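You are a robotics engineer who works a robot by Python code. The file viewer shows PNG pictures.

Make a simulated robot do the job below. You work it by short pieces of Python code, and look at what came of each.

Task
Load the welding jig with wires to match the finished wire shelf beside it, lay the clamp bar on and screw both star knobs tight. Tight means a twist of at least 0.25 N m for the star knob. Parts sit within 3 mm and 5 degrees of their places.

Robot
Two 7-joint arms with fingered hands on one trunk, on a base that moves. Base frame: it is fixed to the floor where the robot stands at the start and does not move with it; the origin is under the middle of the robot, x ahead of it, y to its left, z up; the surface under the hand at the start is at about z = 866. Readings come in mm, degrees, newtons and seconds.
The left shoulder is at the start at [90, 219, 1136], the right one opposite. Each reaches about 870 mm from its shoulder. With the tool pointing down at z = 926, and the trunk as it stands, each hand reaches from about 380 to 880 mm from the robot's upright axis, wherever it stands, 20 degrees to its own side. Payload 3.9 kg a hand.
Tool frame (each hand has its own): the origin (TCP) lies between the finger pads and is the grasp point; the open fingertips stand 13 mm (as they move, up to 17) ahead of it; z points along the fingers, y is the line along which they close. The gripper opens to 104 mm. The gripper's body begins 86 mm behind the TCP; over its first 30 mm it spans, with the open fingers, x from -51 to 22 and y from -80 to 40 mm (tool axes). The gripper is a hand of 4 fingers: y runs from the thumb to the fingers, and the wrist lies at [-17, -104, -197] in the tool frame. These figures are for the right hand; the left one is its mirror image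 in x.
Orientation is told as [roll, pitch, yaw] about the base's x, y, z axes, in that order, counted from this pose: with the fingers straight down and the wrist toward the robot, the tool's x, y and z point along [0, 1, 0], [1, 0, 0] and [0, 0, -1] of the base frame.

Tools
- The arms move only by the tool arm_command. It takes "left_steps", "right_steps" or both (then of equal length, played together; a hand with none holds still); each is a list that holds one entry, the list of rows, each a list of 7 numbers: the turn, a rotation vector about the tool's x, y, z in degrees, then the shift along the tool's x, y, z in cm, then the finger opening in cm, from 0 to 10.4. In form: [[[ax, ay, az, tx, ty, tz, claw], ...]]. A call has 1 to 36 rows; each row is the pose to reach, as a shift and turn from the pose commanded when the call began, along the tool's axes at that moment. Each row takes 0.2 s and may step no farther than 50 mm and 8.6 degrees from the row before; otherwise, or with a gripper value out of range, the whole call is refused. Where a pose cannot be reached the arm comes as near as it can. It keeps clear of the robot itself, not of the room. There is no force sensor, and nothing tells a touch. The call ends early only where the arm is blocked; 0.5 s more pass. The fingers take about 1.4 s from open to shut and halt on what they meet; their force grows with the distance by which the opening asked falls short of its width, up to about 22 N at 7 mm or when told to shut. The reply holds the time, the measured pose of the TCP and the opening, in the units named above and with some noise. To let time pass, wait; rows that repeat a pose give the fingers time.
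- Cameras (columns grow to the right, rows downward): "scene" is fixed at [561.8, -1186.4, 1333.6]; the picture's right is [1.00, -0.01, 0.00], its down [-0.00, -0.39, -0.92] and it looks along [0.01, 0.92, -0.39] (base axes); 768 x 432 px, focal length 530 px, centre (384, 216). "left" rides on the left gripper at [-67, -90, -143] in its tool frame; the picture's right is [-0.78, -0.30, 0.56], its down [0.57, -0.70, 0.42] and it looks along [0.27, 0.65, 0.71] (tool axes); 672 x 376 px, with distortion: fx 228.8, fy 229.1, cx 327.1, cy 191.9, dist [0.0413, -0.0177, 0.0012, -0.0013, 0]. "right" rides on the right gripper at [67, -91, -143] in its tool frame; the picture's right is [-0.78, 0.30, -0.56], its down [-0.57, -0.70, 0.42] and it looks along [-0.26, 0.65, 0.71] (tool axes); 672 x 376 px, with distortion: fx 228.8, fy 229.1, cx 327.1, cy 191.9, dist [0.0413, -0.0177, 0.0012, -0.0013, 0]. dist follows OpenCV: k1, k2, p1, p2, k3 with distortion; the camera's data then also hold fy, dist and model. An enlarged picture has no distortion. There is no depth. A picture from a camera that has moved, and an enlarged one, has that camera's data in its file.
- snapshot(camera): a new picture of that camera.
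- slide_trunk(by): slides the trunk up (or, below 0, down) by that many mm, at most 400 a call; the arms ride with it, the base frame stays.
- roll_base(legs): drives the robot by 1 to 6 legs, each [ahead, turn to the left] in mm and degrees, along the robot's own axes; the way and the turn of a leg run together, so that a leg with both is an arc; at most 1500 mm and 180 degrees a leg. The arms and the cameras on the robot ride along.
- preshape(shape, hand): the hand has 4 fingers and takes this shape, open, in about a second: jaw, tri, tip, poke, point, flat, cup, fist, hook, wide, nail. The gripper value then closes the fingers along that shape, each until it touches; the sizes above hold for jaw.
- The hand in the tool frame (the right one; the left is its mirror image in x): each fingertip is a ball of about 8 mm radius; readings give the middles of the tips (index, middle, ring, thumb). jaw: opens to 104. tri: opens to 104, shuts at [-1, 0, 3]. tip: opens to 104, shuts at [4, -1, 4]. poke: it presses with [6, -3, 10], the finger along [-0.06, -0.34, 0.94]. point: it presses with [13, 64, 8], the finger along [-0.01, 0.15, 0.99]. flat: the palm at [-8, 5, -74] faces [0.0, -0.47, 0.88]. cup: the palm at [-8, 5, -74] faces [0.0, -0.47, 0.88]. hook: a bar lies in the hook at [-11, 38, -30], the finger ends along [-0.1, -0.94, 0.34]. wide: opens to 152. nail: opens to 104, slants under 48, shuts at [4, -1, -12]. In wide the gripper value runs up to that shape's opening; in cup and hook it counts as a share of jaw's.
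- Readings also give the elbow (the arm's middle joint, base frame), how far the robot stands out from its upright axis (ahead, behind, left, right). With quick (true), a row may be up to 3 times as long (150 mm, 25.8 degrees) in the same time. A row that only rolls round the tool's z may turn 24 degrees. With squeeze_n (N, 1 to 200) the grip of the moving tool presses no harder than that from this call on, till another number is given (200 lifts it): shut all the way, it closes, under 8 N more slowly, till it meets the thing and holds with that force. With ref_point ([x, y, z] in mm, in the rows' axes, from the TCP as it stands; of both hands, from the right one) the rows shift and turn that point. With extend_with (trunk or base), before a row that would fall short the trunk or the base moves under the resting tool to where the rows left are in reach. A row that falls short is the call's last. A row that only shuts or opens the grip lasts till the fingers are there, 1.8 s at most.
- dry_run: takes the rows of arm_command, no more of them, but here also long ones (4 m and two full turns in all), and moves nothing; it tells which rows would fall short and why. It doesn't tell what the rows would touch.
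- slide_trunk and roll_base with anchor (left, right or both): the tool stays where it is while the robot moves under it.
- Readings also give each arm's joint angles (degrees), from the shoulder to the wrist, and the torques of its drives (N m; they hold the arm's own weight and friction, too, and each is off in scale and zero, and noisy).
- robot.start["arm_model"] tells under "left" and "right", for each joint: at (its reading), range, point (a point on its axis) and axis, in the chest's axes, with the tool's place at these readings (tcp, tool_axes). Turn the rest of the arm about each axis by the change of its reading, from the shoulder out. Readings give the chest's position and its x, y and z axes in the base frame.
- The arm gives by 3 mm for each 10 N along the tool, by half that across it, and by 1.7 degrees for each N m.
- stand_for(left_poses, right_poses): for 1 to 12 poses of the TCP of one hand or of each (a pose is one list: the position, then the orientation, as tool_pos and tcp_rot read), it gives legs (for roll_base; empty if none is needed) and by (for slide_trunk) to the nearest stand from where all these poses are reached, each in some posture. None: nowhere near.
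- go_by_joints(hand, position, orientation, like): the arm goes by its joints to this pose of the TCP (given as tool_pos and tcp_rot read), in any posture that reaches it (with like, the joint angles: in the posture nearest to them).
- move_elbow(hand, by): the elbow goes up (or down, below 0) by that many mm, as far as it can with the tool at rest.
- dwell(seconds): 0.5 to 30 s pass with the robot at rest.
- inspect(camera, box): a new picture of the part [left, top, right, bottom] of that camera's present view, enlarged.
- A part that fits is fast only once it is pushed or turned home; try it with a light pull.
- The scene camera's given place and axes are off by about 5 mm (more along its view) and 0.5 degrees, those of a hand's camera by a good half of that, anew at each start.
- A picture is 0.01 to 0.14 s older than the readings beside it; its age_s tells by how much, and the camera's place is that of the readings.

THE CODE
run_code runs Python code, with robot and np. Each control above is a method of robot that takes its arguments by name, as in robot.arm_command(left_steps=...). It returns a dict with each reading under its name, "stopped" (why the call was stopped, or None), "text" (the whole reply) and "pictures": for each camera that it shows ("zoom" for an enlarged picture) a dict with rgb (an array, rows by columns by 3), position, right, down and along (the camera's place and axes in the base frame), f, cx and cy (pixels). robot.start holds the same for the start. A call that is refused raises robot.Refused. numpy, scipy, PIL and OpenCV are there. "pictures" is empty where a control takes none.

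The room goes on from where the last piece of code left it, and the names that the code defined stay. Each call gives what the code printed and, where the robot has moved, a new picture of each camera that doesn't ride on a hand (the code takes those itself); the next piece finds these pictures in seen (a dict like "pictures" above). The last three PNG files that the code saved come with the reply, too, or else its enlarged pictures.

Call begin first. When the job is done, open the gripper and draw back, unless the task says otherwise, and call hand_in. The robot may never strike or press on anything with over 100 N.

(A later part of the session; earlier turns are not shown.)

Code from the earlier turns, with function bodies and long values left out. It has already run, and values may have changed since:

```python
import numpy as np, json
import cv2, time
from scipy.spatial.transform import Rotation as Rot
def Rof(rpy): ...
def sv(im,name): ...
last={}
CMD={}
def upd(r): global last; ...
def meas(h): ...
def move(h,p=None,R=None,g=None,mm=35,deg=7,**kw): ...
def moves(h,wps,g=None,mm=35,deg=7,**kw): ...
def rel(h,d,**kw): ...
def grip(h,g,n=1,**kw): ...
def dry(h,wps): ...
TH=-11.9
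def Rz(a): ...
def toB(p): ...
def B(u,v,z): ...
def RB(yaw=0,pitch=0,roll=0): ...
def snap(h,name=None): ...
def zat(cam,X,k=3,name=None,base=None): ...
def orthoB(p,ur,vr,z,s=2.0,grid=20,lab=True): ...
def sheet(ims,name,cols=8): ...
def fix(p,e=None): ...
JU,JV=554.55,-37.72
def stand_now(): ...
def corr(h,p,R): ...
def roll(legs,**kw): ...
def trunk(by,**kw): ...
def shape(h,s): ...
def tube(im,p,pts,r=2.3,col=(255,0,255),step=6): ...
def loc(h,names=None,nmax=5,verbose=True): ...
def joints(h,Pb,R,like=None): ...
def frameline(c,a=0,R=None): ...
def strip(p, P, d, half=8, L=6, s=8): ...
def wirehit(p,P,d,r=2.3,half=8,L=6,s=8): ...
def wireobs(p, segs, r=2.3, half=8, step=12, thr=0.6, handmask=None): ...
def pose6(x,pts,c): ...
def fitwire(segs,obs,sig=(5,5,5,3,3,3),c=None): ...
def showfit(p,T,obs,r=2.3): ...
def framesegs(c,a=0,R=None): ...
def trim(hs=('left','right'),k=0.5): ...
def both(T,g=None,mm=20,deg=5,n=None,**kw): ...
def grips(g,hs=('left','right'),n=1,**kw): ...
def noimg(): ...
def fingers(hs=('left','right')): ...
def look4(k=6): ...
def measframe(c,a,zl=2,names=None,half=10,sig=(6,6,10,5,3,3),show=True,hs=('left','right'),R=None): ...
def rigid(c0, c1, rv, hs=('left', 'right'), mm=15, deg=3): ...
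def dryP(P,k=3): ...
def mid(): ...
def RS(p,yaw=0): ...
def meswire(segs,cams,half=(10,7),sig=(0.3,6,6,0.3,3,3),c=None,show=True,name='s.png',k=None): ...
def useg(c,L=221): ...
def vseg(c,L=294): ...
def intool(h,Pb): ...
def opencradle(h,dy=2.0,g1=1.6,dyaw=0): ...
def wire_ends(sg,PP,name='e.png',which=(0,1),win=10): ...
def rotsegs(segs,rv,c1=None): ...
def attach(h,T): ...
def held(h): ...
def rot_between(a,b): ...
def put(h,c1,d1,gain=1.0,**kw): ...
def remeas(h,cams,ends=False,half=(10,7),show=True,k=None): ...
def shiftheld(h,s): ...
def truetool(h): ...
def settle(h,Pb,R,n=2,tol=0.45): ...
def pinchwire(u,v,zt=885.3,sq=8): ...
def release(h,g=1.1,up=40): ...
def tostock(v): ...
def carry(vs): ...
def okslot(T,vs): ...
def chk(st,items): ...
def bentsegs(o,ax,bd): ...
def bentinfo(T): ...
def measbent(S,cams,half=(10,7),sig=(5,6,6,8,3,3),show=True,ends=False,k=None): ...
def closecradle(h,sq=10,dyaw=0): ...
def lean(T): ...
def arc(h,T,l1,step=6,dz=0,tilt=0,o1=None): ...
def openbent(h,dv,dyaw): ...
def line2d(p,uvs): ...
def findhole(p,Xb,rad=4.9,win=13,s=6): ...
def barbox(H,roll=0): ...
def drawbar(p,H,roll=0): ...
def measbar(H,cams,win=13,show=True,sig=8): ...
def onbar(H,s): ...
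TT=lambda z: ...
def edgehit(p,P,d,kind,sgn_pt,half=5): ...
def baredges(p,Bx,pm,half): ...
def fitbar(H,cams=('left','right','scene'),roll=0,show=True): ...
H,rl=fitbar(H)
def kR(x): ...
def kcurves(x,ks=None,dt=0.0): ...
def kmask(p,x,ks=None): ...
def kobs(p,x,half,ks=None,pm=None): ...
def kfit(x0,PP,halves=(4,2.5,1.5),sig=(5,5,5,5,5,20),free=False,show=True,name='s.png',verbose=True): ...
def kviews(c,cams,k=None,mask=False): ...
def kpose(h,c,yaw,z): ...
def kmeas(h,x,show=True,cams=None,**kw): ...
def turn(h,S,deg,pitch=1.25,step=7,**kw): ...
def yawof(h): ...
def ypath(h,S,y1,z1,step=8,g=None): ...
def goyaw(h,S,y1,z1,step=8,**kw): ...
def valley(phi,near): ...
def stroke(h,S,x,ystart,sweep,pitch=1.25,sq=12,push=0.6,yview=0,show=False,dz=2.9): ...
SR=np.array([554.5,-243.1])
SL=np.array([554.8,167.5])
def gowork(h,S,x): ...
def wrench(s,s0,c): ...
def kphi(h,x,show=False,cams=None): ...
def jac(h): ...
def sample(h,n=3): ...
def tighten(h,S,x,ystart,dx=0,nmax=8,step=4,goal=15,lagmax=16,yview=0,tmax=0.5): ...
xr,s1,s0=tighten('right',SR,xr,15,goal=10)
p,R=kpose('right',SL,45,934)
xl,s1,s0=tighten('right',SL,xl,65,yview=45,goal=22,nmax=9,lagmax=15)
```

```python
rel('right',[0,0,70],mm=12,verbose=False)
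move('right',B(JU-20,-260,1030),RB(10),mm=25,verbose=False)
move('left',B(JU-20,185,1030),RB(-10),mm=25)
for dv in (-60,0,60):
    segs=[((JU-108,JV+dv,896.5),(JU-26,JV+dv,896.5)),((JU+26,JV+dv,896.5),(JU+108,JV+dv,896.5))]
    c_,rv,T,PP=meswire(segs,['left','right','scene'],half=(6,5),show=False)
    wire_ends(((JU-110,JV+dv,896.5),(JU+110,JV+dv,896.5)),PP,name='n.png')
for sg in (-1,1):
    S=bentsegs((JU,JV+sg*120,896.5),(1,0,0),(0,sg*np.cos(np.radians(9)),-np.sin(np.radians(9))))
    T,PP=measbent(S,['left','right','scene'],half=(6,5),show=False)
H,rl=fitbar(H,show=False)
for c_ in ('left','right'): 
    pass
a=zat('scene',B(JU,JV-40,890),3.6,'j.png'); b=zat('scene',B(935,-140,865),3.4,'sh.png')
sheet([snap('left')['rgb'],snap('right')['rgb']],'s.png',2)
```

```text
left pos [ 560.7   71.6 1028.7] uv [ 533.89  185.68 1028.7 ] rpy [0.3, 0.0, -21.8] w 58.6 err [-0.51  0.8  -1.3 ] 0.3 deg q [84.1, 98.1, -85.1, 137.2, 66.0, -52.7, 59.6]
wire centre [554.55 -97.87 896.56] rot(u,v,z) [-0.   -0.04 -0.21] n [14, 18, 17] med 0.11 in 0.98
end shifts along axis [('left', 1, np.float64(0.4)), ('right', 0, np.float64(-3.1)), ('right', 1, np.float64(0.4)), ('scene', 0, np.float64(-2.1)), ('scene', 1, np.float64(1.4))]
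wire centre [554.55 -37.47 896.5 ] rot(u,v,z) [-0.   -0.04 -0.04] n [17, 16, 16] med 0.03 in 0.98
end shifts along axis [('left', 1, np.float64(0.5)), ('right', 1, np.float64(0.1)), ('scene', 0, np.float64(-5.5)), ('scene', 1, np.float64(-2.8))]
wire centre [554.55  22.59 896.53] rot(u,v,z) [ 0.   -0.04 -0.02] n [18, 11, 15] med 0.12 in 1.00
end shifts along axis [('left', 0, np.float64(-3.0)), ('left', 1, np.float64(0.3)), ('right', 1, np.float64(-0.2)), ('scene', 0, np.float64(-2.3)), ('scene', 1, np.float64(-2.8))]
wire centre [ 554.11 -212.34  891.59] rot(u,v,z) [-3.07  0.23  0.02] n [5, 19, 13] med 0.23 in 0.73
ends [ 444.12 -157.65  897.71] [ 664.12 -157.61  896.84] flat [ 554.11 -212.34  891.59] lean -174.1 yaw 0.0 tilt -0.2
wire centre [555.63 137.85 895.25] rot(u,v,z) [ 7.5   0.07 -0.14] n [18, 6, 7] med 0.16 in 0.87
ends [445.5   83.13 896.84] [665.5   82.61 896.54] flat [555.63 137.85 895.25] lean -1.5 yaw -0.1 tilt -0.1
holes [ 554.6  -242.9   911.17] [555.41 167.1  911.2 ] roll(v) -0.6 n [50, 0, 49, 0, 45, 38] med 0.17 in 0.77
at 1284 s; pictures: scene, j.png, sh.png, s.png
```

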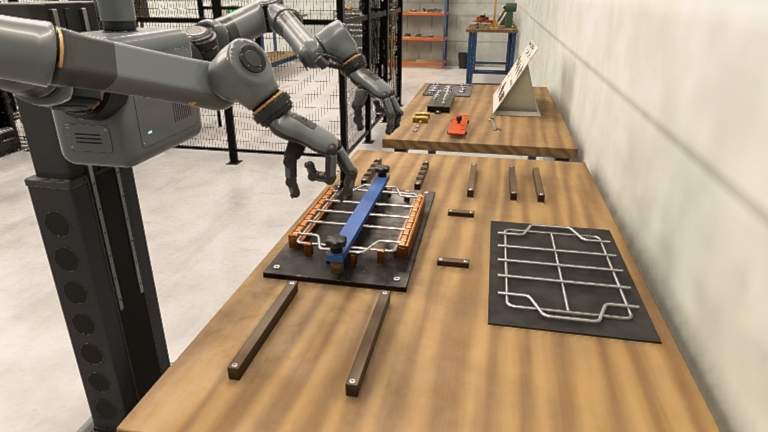

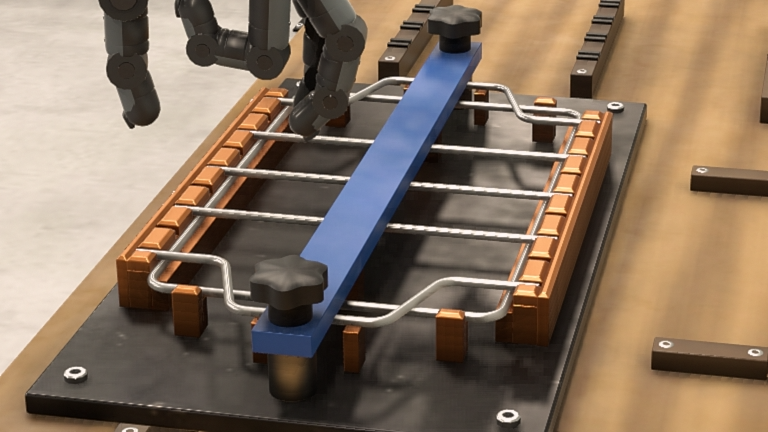

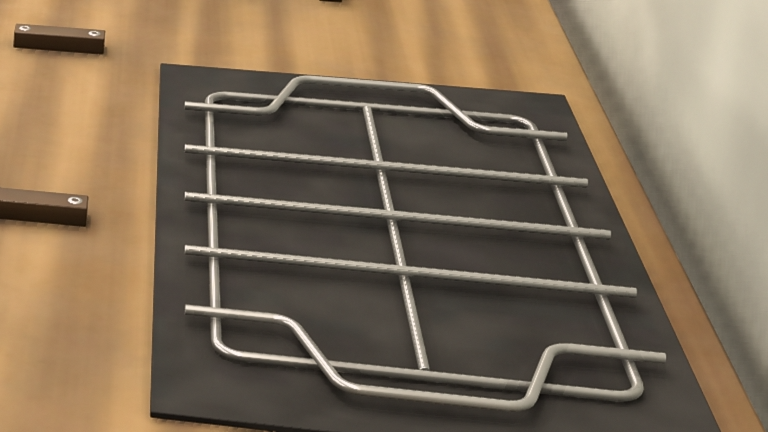

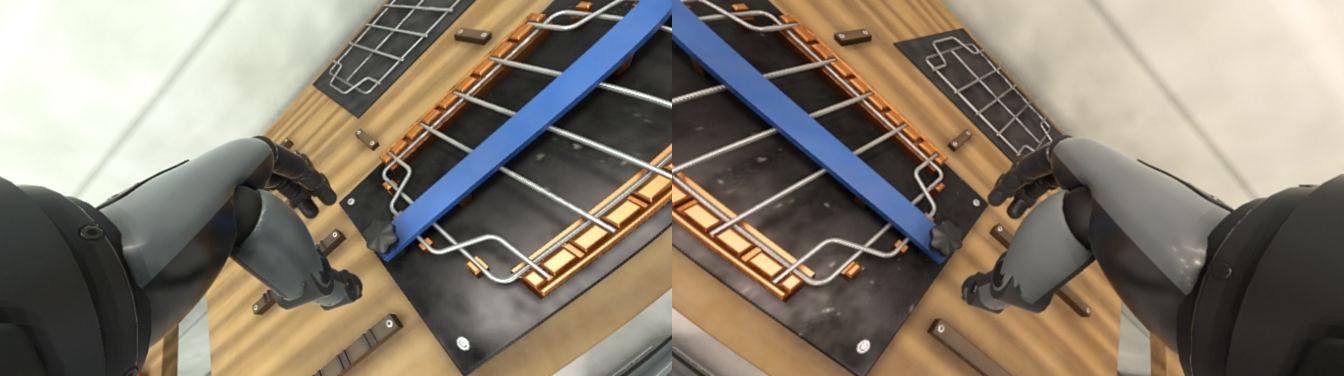

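```python
both({'right':(B(JU-10,-330,1010),RB(25)),'left':(B(JU-10,255,1010),RB(-25))},mm=20,verbose=False)
ims=[]
for sg in (-1,1):
    S=bentsegs((JU,JV+sg*120,896.5),(1,0,0),(0,sg,0))
    T,PP=measbent(S,['left','right','scene'],half=(6,5,4.5),show=False)
    ims+=[cv2.resize(showfit(P,S,[],2.5),(560,315)) for P,pm in PP if P.get('hand','scene') in ('scene','right' if sg<0 else 'left')]
sheet(ims,'s.png',2)
ims=[]
for cam in ('right','left'):
    e=loc(cam,nmax=4,verbose=False)
    for uu in (JU-110,JU+110):
        vv=JV+(-90 if cam=='right' else 90); P=fix(zat(cam,B(uu,vv,896),3),e)
        ims.append(orthoB(P,(uu-20,uu+20),(vv-50,vv+50),897.5,6,10))
sheet(ims,'e.png',2); print(JU-110,JU+110)
```

```text
not seen by left
wire centre [ 553.56 -212.6   896.38] rot(u,v,z) [ 0.07 -0.   -0.01] n [19, 14] med 0.08 in 1.00
ends [ 443.57 -157.58  896.44] [ 663.57 -157.61  896.46] flat [ 553.56 -212.6   896.38] lean -179.9 yaw -0.0 tilt 0.0
not seen by right
wire centre [555.36 137.77 896.81] rot(u,v,z) [ 0.02 -0.07  0.  ] n [19, 9] med 0.11 in 0.93
ends [445.36  82.77 896.67] [665.36  82.78 896.92] flat [555.36 137.77 896.81] lean 0.0 yaw 0.0 tilt 0.1
444.54999999999995 664.55
at 1285 s; pictures: scene, s.png, e.png
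```

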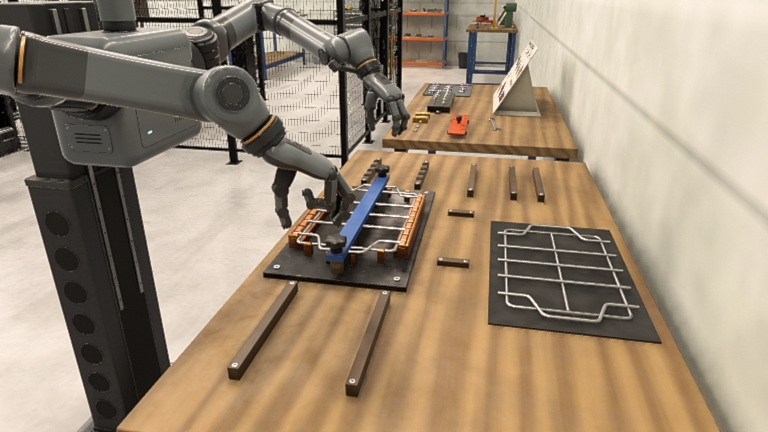

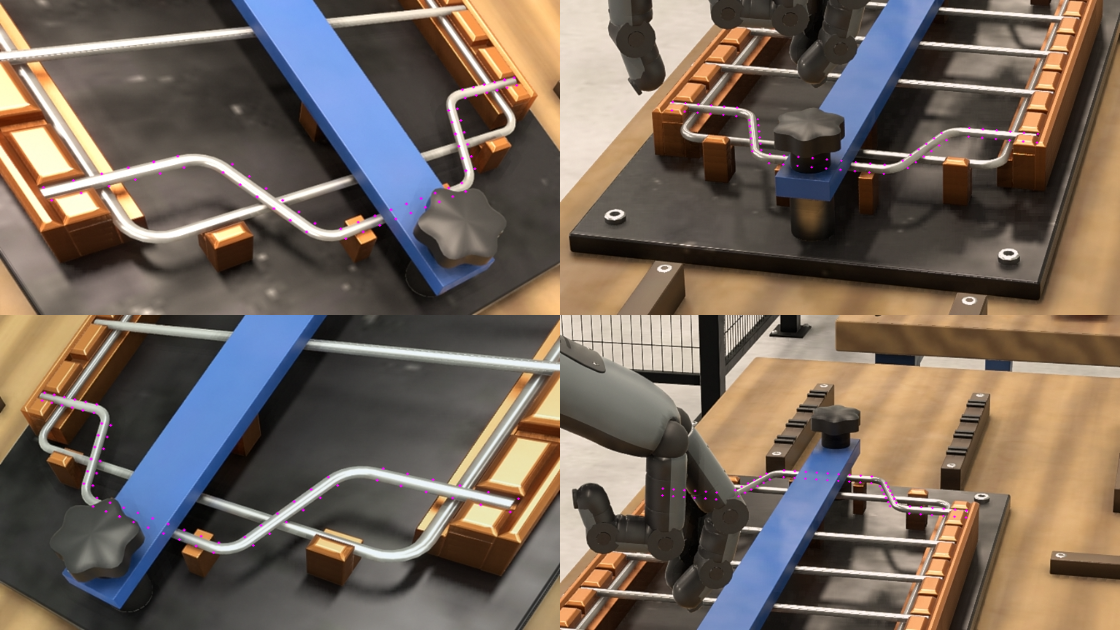

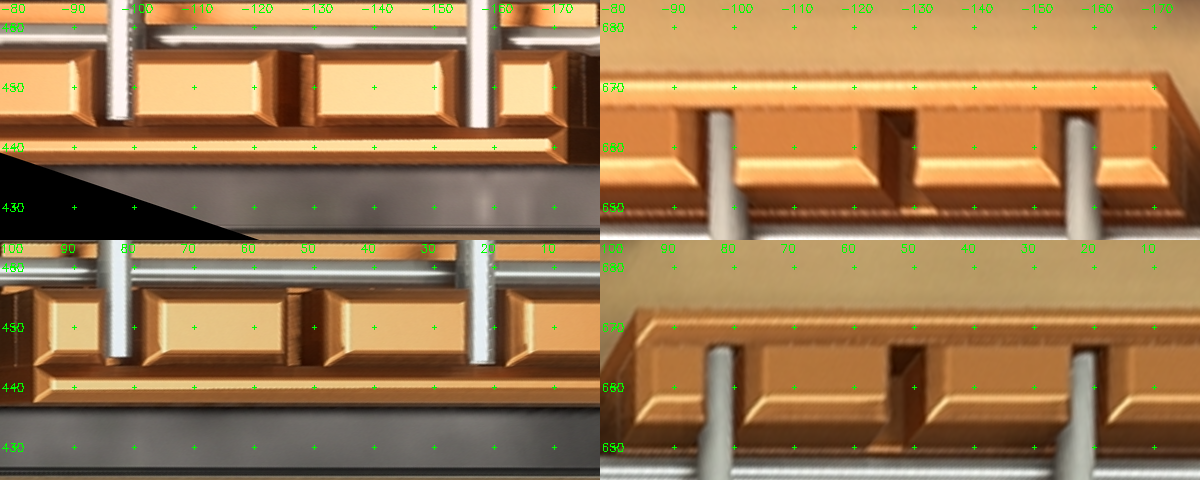

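```python
both({'right':(B(JU,-230,1040),RB(0)),'left':(B(JU,155,1040),RB(0))},mm=20,verbose=False)
roll([[-230,0]])
Rp=Rz(TH)@Rot.from_euler('y',-35,degrees=True).as_matrix()@Rof([0,0,0]); print(toB(Rp[:,2]))
print(dry('right',[(B(355,-200,950),Rp)]))
move('right',B(355,-200,950),Rp,mm=20)
e=loc('right',nmax=4); P=fix(zat('right',B(JU,JV,892),2.2),e); print(toB(P['position']))
sv(P['rgb'],'r.png')
c_,rv,T,PP=meswire(vseg((JU,JV,891.5),280),['right'],half=(6,5),sig=(0.3,0.3,6,3,0.3,0.3))
```

```text
stand [-225.54  -36.9    -0.1  1178.3 ]
[ 0.57 -0.   -0.82]
every row is in reach
right fingertips at the last pose, as now bent (base frame): [[342.0, -267.0, 967.0], [338.0, -288.0, 967.0], [266.0, -292.0, 989.0], [278.0, -264.0, 924.0]]
right pos [ 308.8 -269.   948.4] uv [ 357.63 -199.54  948.4 ] rpy [0.1, -34.8, -12.0] w 59.0 err [ 2.67 -0.1  -1.6 ] 0.2 deg q [71.9, 76.6, -106.0, 127.0, -16.9, -64.2, 120.9]
no landmarks found
[ 201.81 -135.31 1013.81]
no landmarks found
wire centre [554.55 -37.72 892.45] rot(u,v,z) [-0.06  0.   -0.  ] n [31] med 0.13 in 0.87
at 1291 s; pictures: scene, r.png, s.png
```

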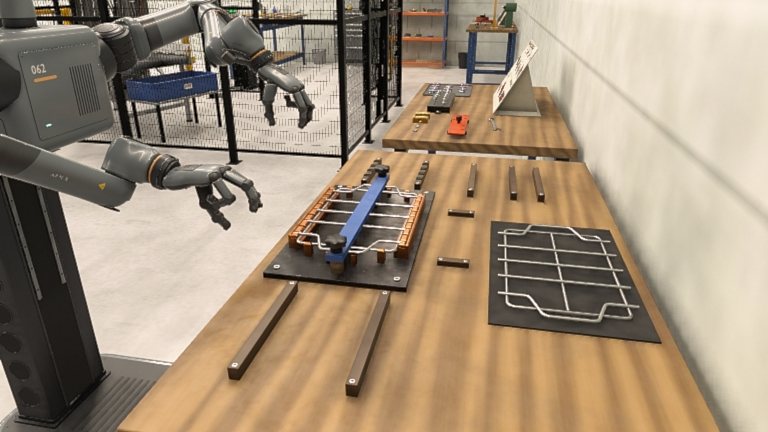

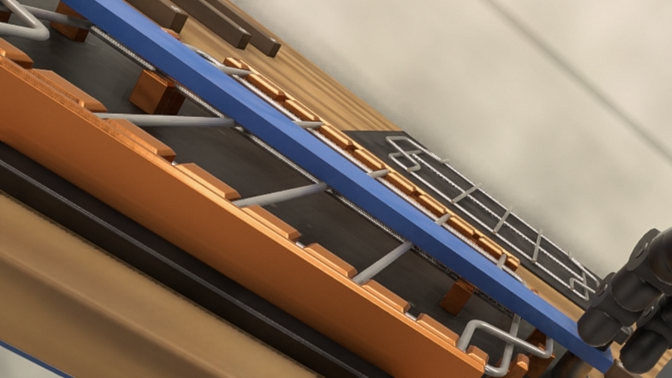

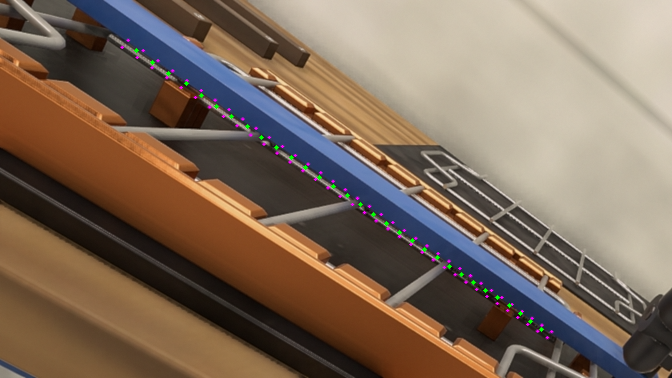

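```python
both({'right':(B(320,-230,1060),RB(0)),'left':(B(320,155,1060),RB(0))},g=10.4,mm=20)
upd(robot.dwell(seconds=3))
for x in (xr,xl): kfit(x,kviews((x[0],x[1],922),['scene']),sig=(0.3,0.3,3,0.3,0.3,20),show=False)
a=zat('scene',B(JU,JV-40,890),3.6,'j.png')
```

```text
right pos [ 267.5 -292.4 1060.5] uv [ 322.05 -230.96 1060.5 ] rpy [-0.2, -0.1, -12.0] w 102.2 err [ 1.8  -1.36  0.5 ] 0.2 deg q [103.1, 90.1, -98.7, 134.2, 66.9, -60.3, 74.4]
left pos [ 345.8   85.8 1059.8] uv [ 320.68  155.26 1059.8 ] rpy [0.0, 0.1, -12.1] w 103.4 err [ 0.72  0.12 -0.2 ] 0.2 deg q [87.7, 89.5, -81.5, 133.8, 66.6, -64.7, 72.2]
knob [  554.65  -243.14   911.29    -0.01    -0.07 -1523.16] sd [0.2 0.6 0.3 0.4 0.3 0.9] n [96] med 0.01 in 0.98 
knob [  554.98   167.54   911.25     0.37    -0.01 -1523.88] sd [0.3 0.6 0.3 0.5 0.4 1.3] n [93] med 0.08 in 0.89
at 1296 s; pictures: scene, j.png
```

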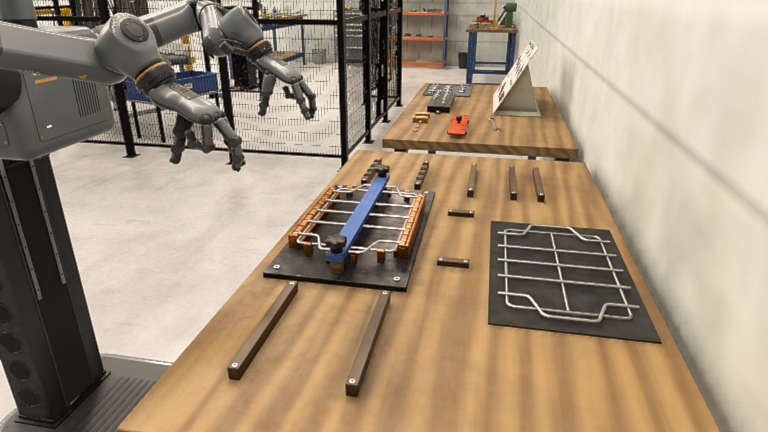

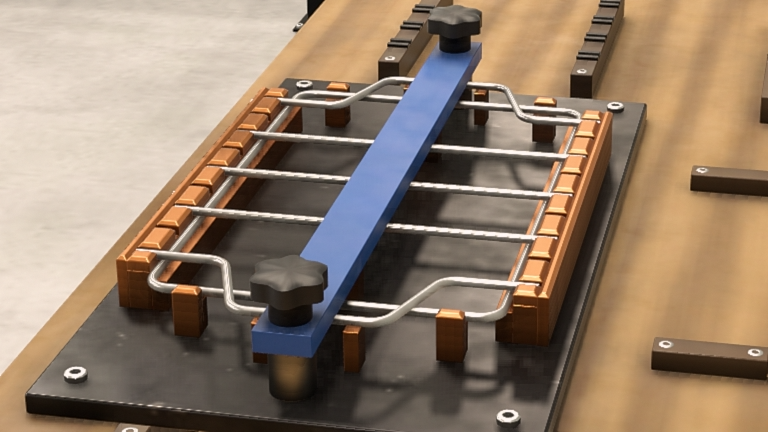

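Request:
hand_in()

```text
Handed in.
```

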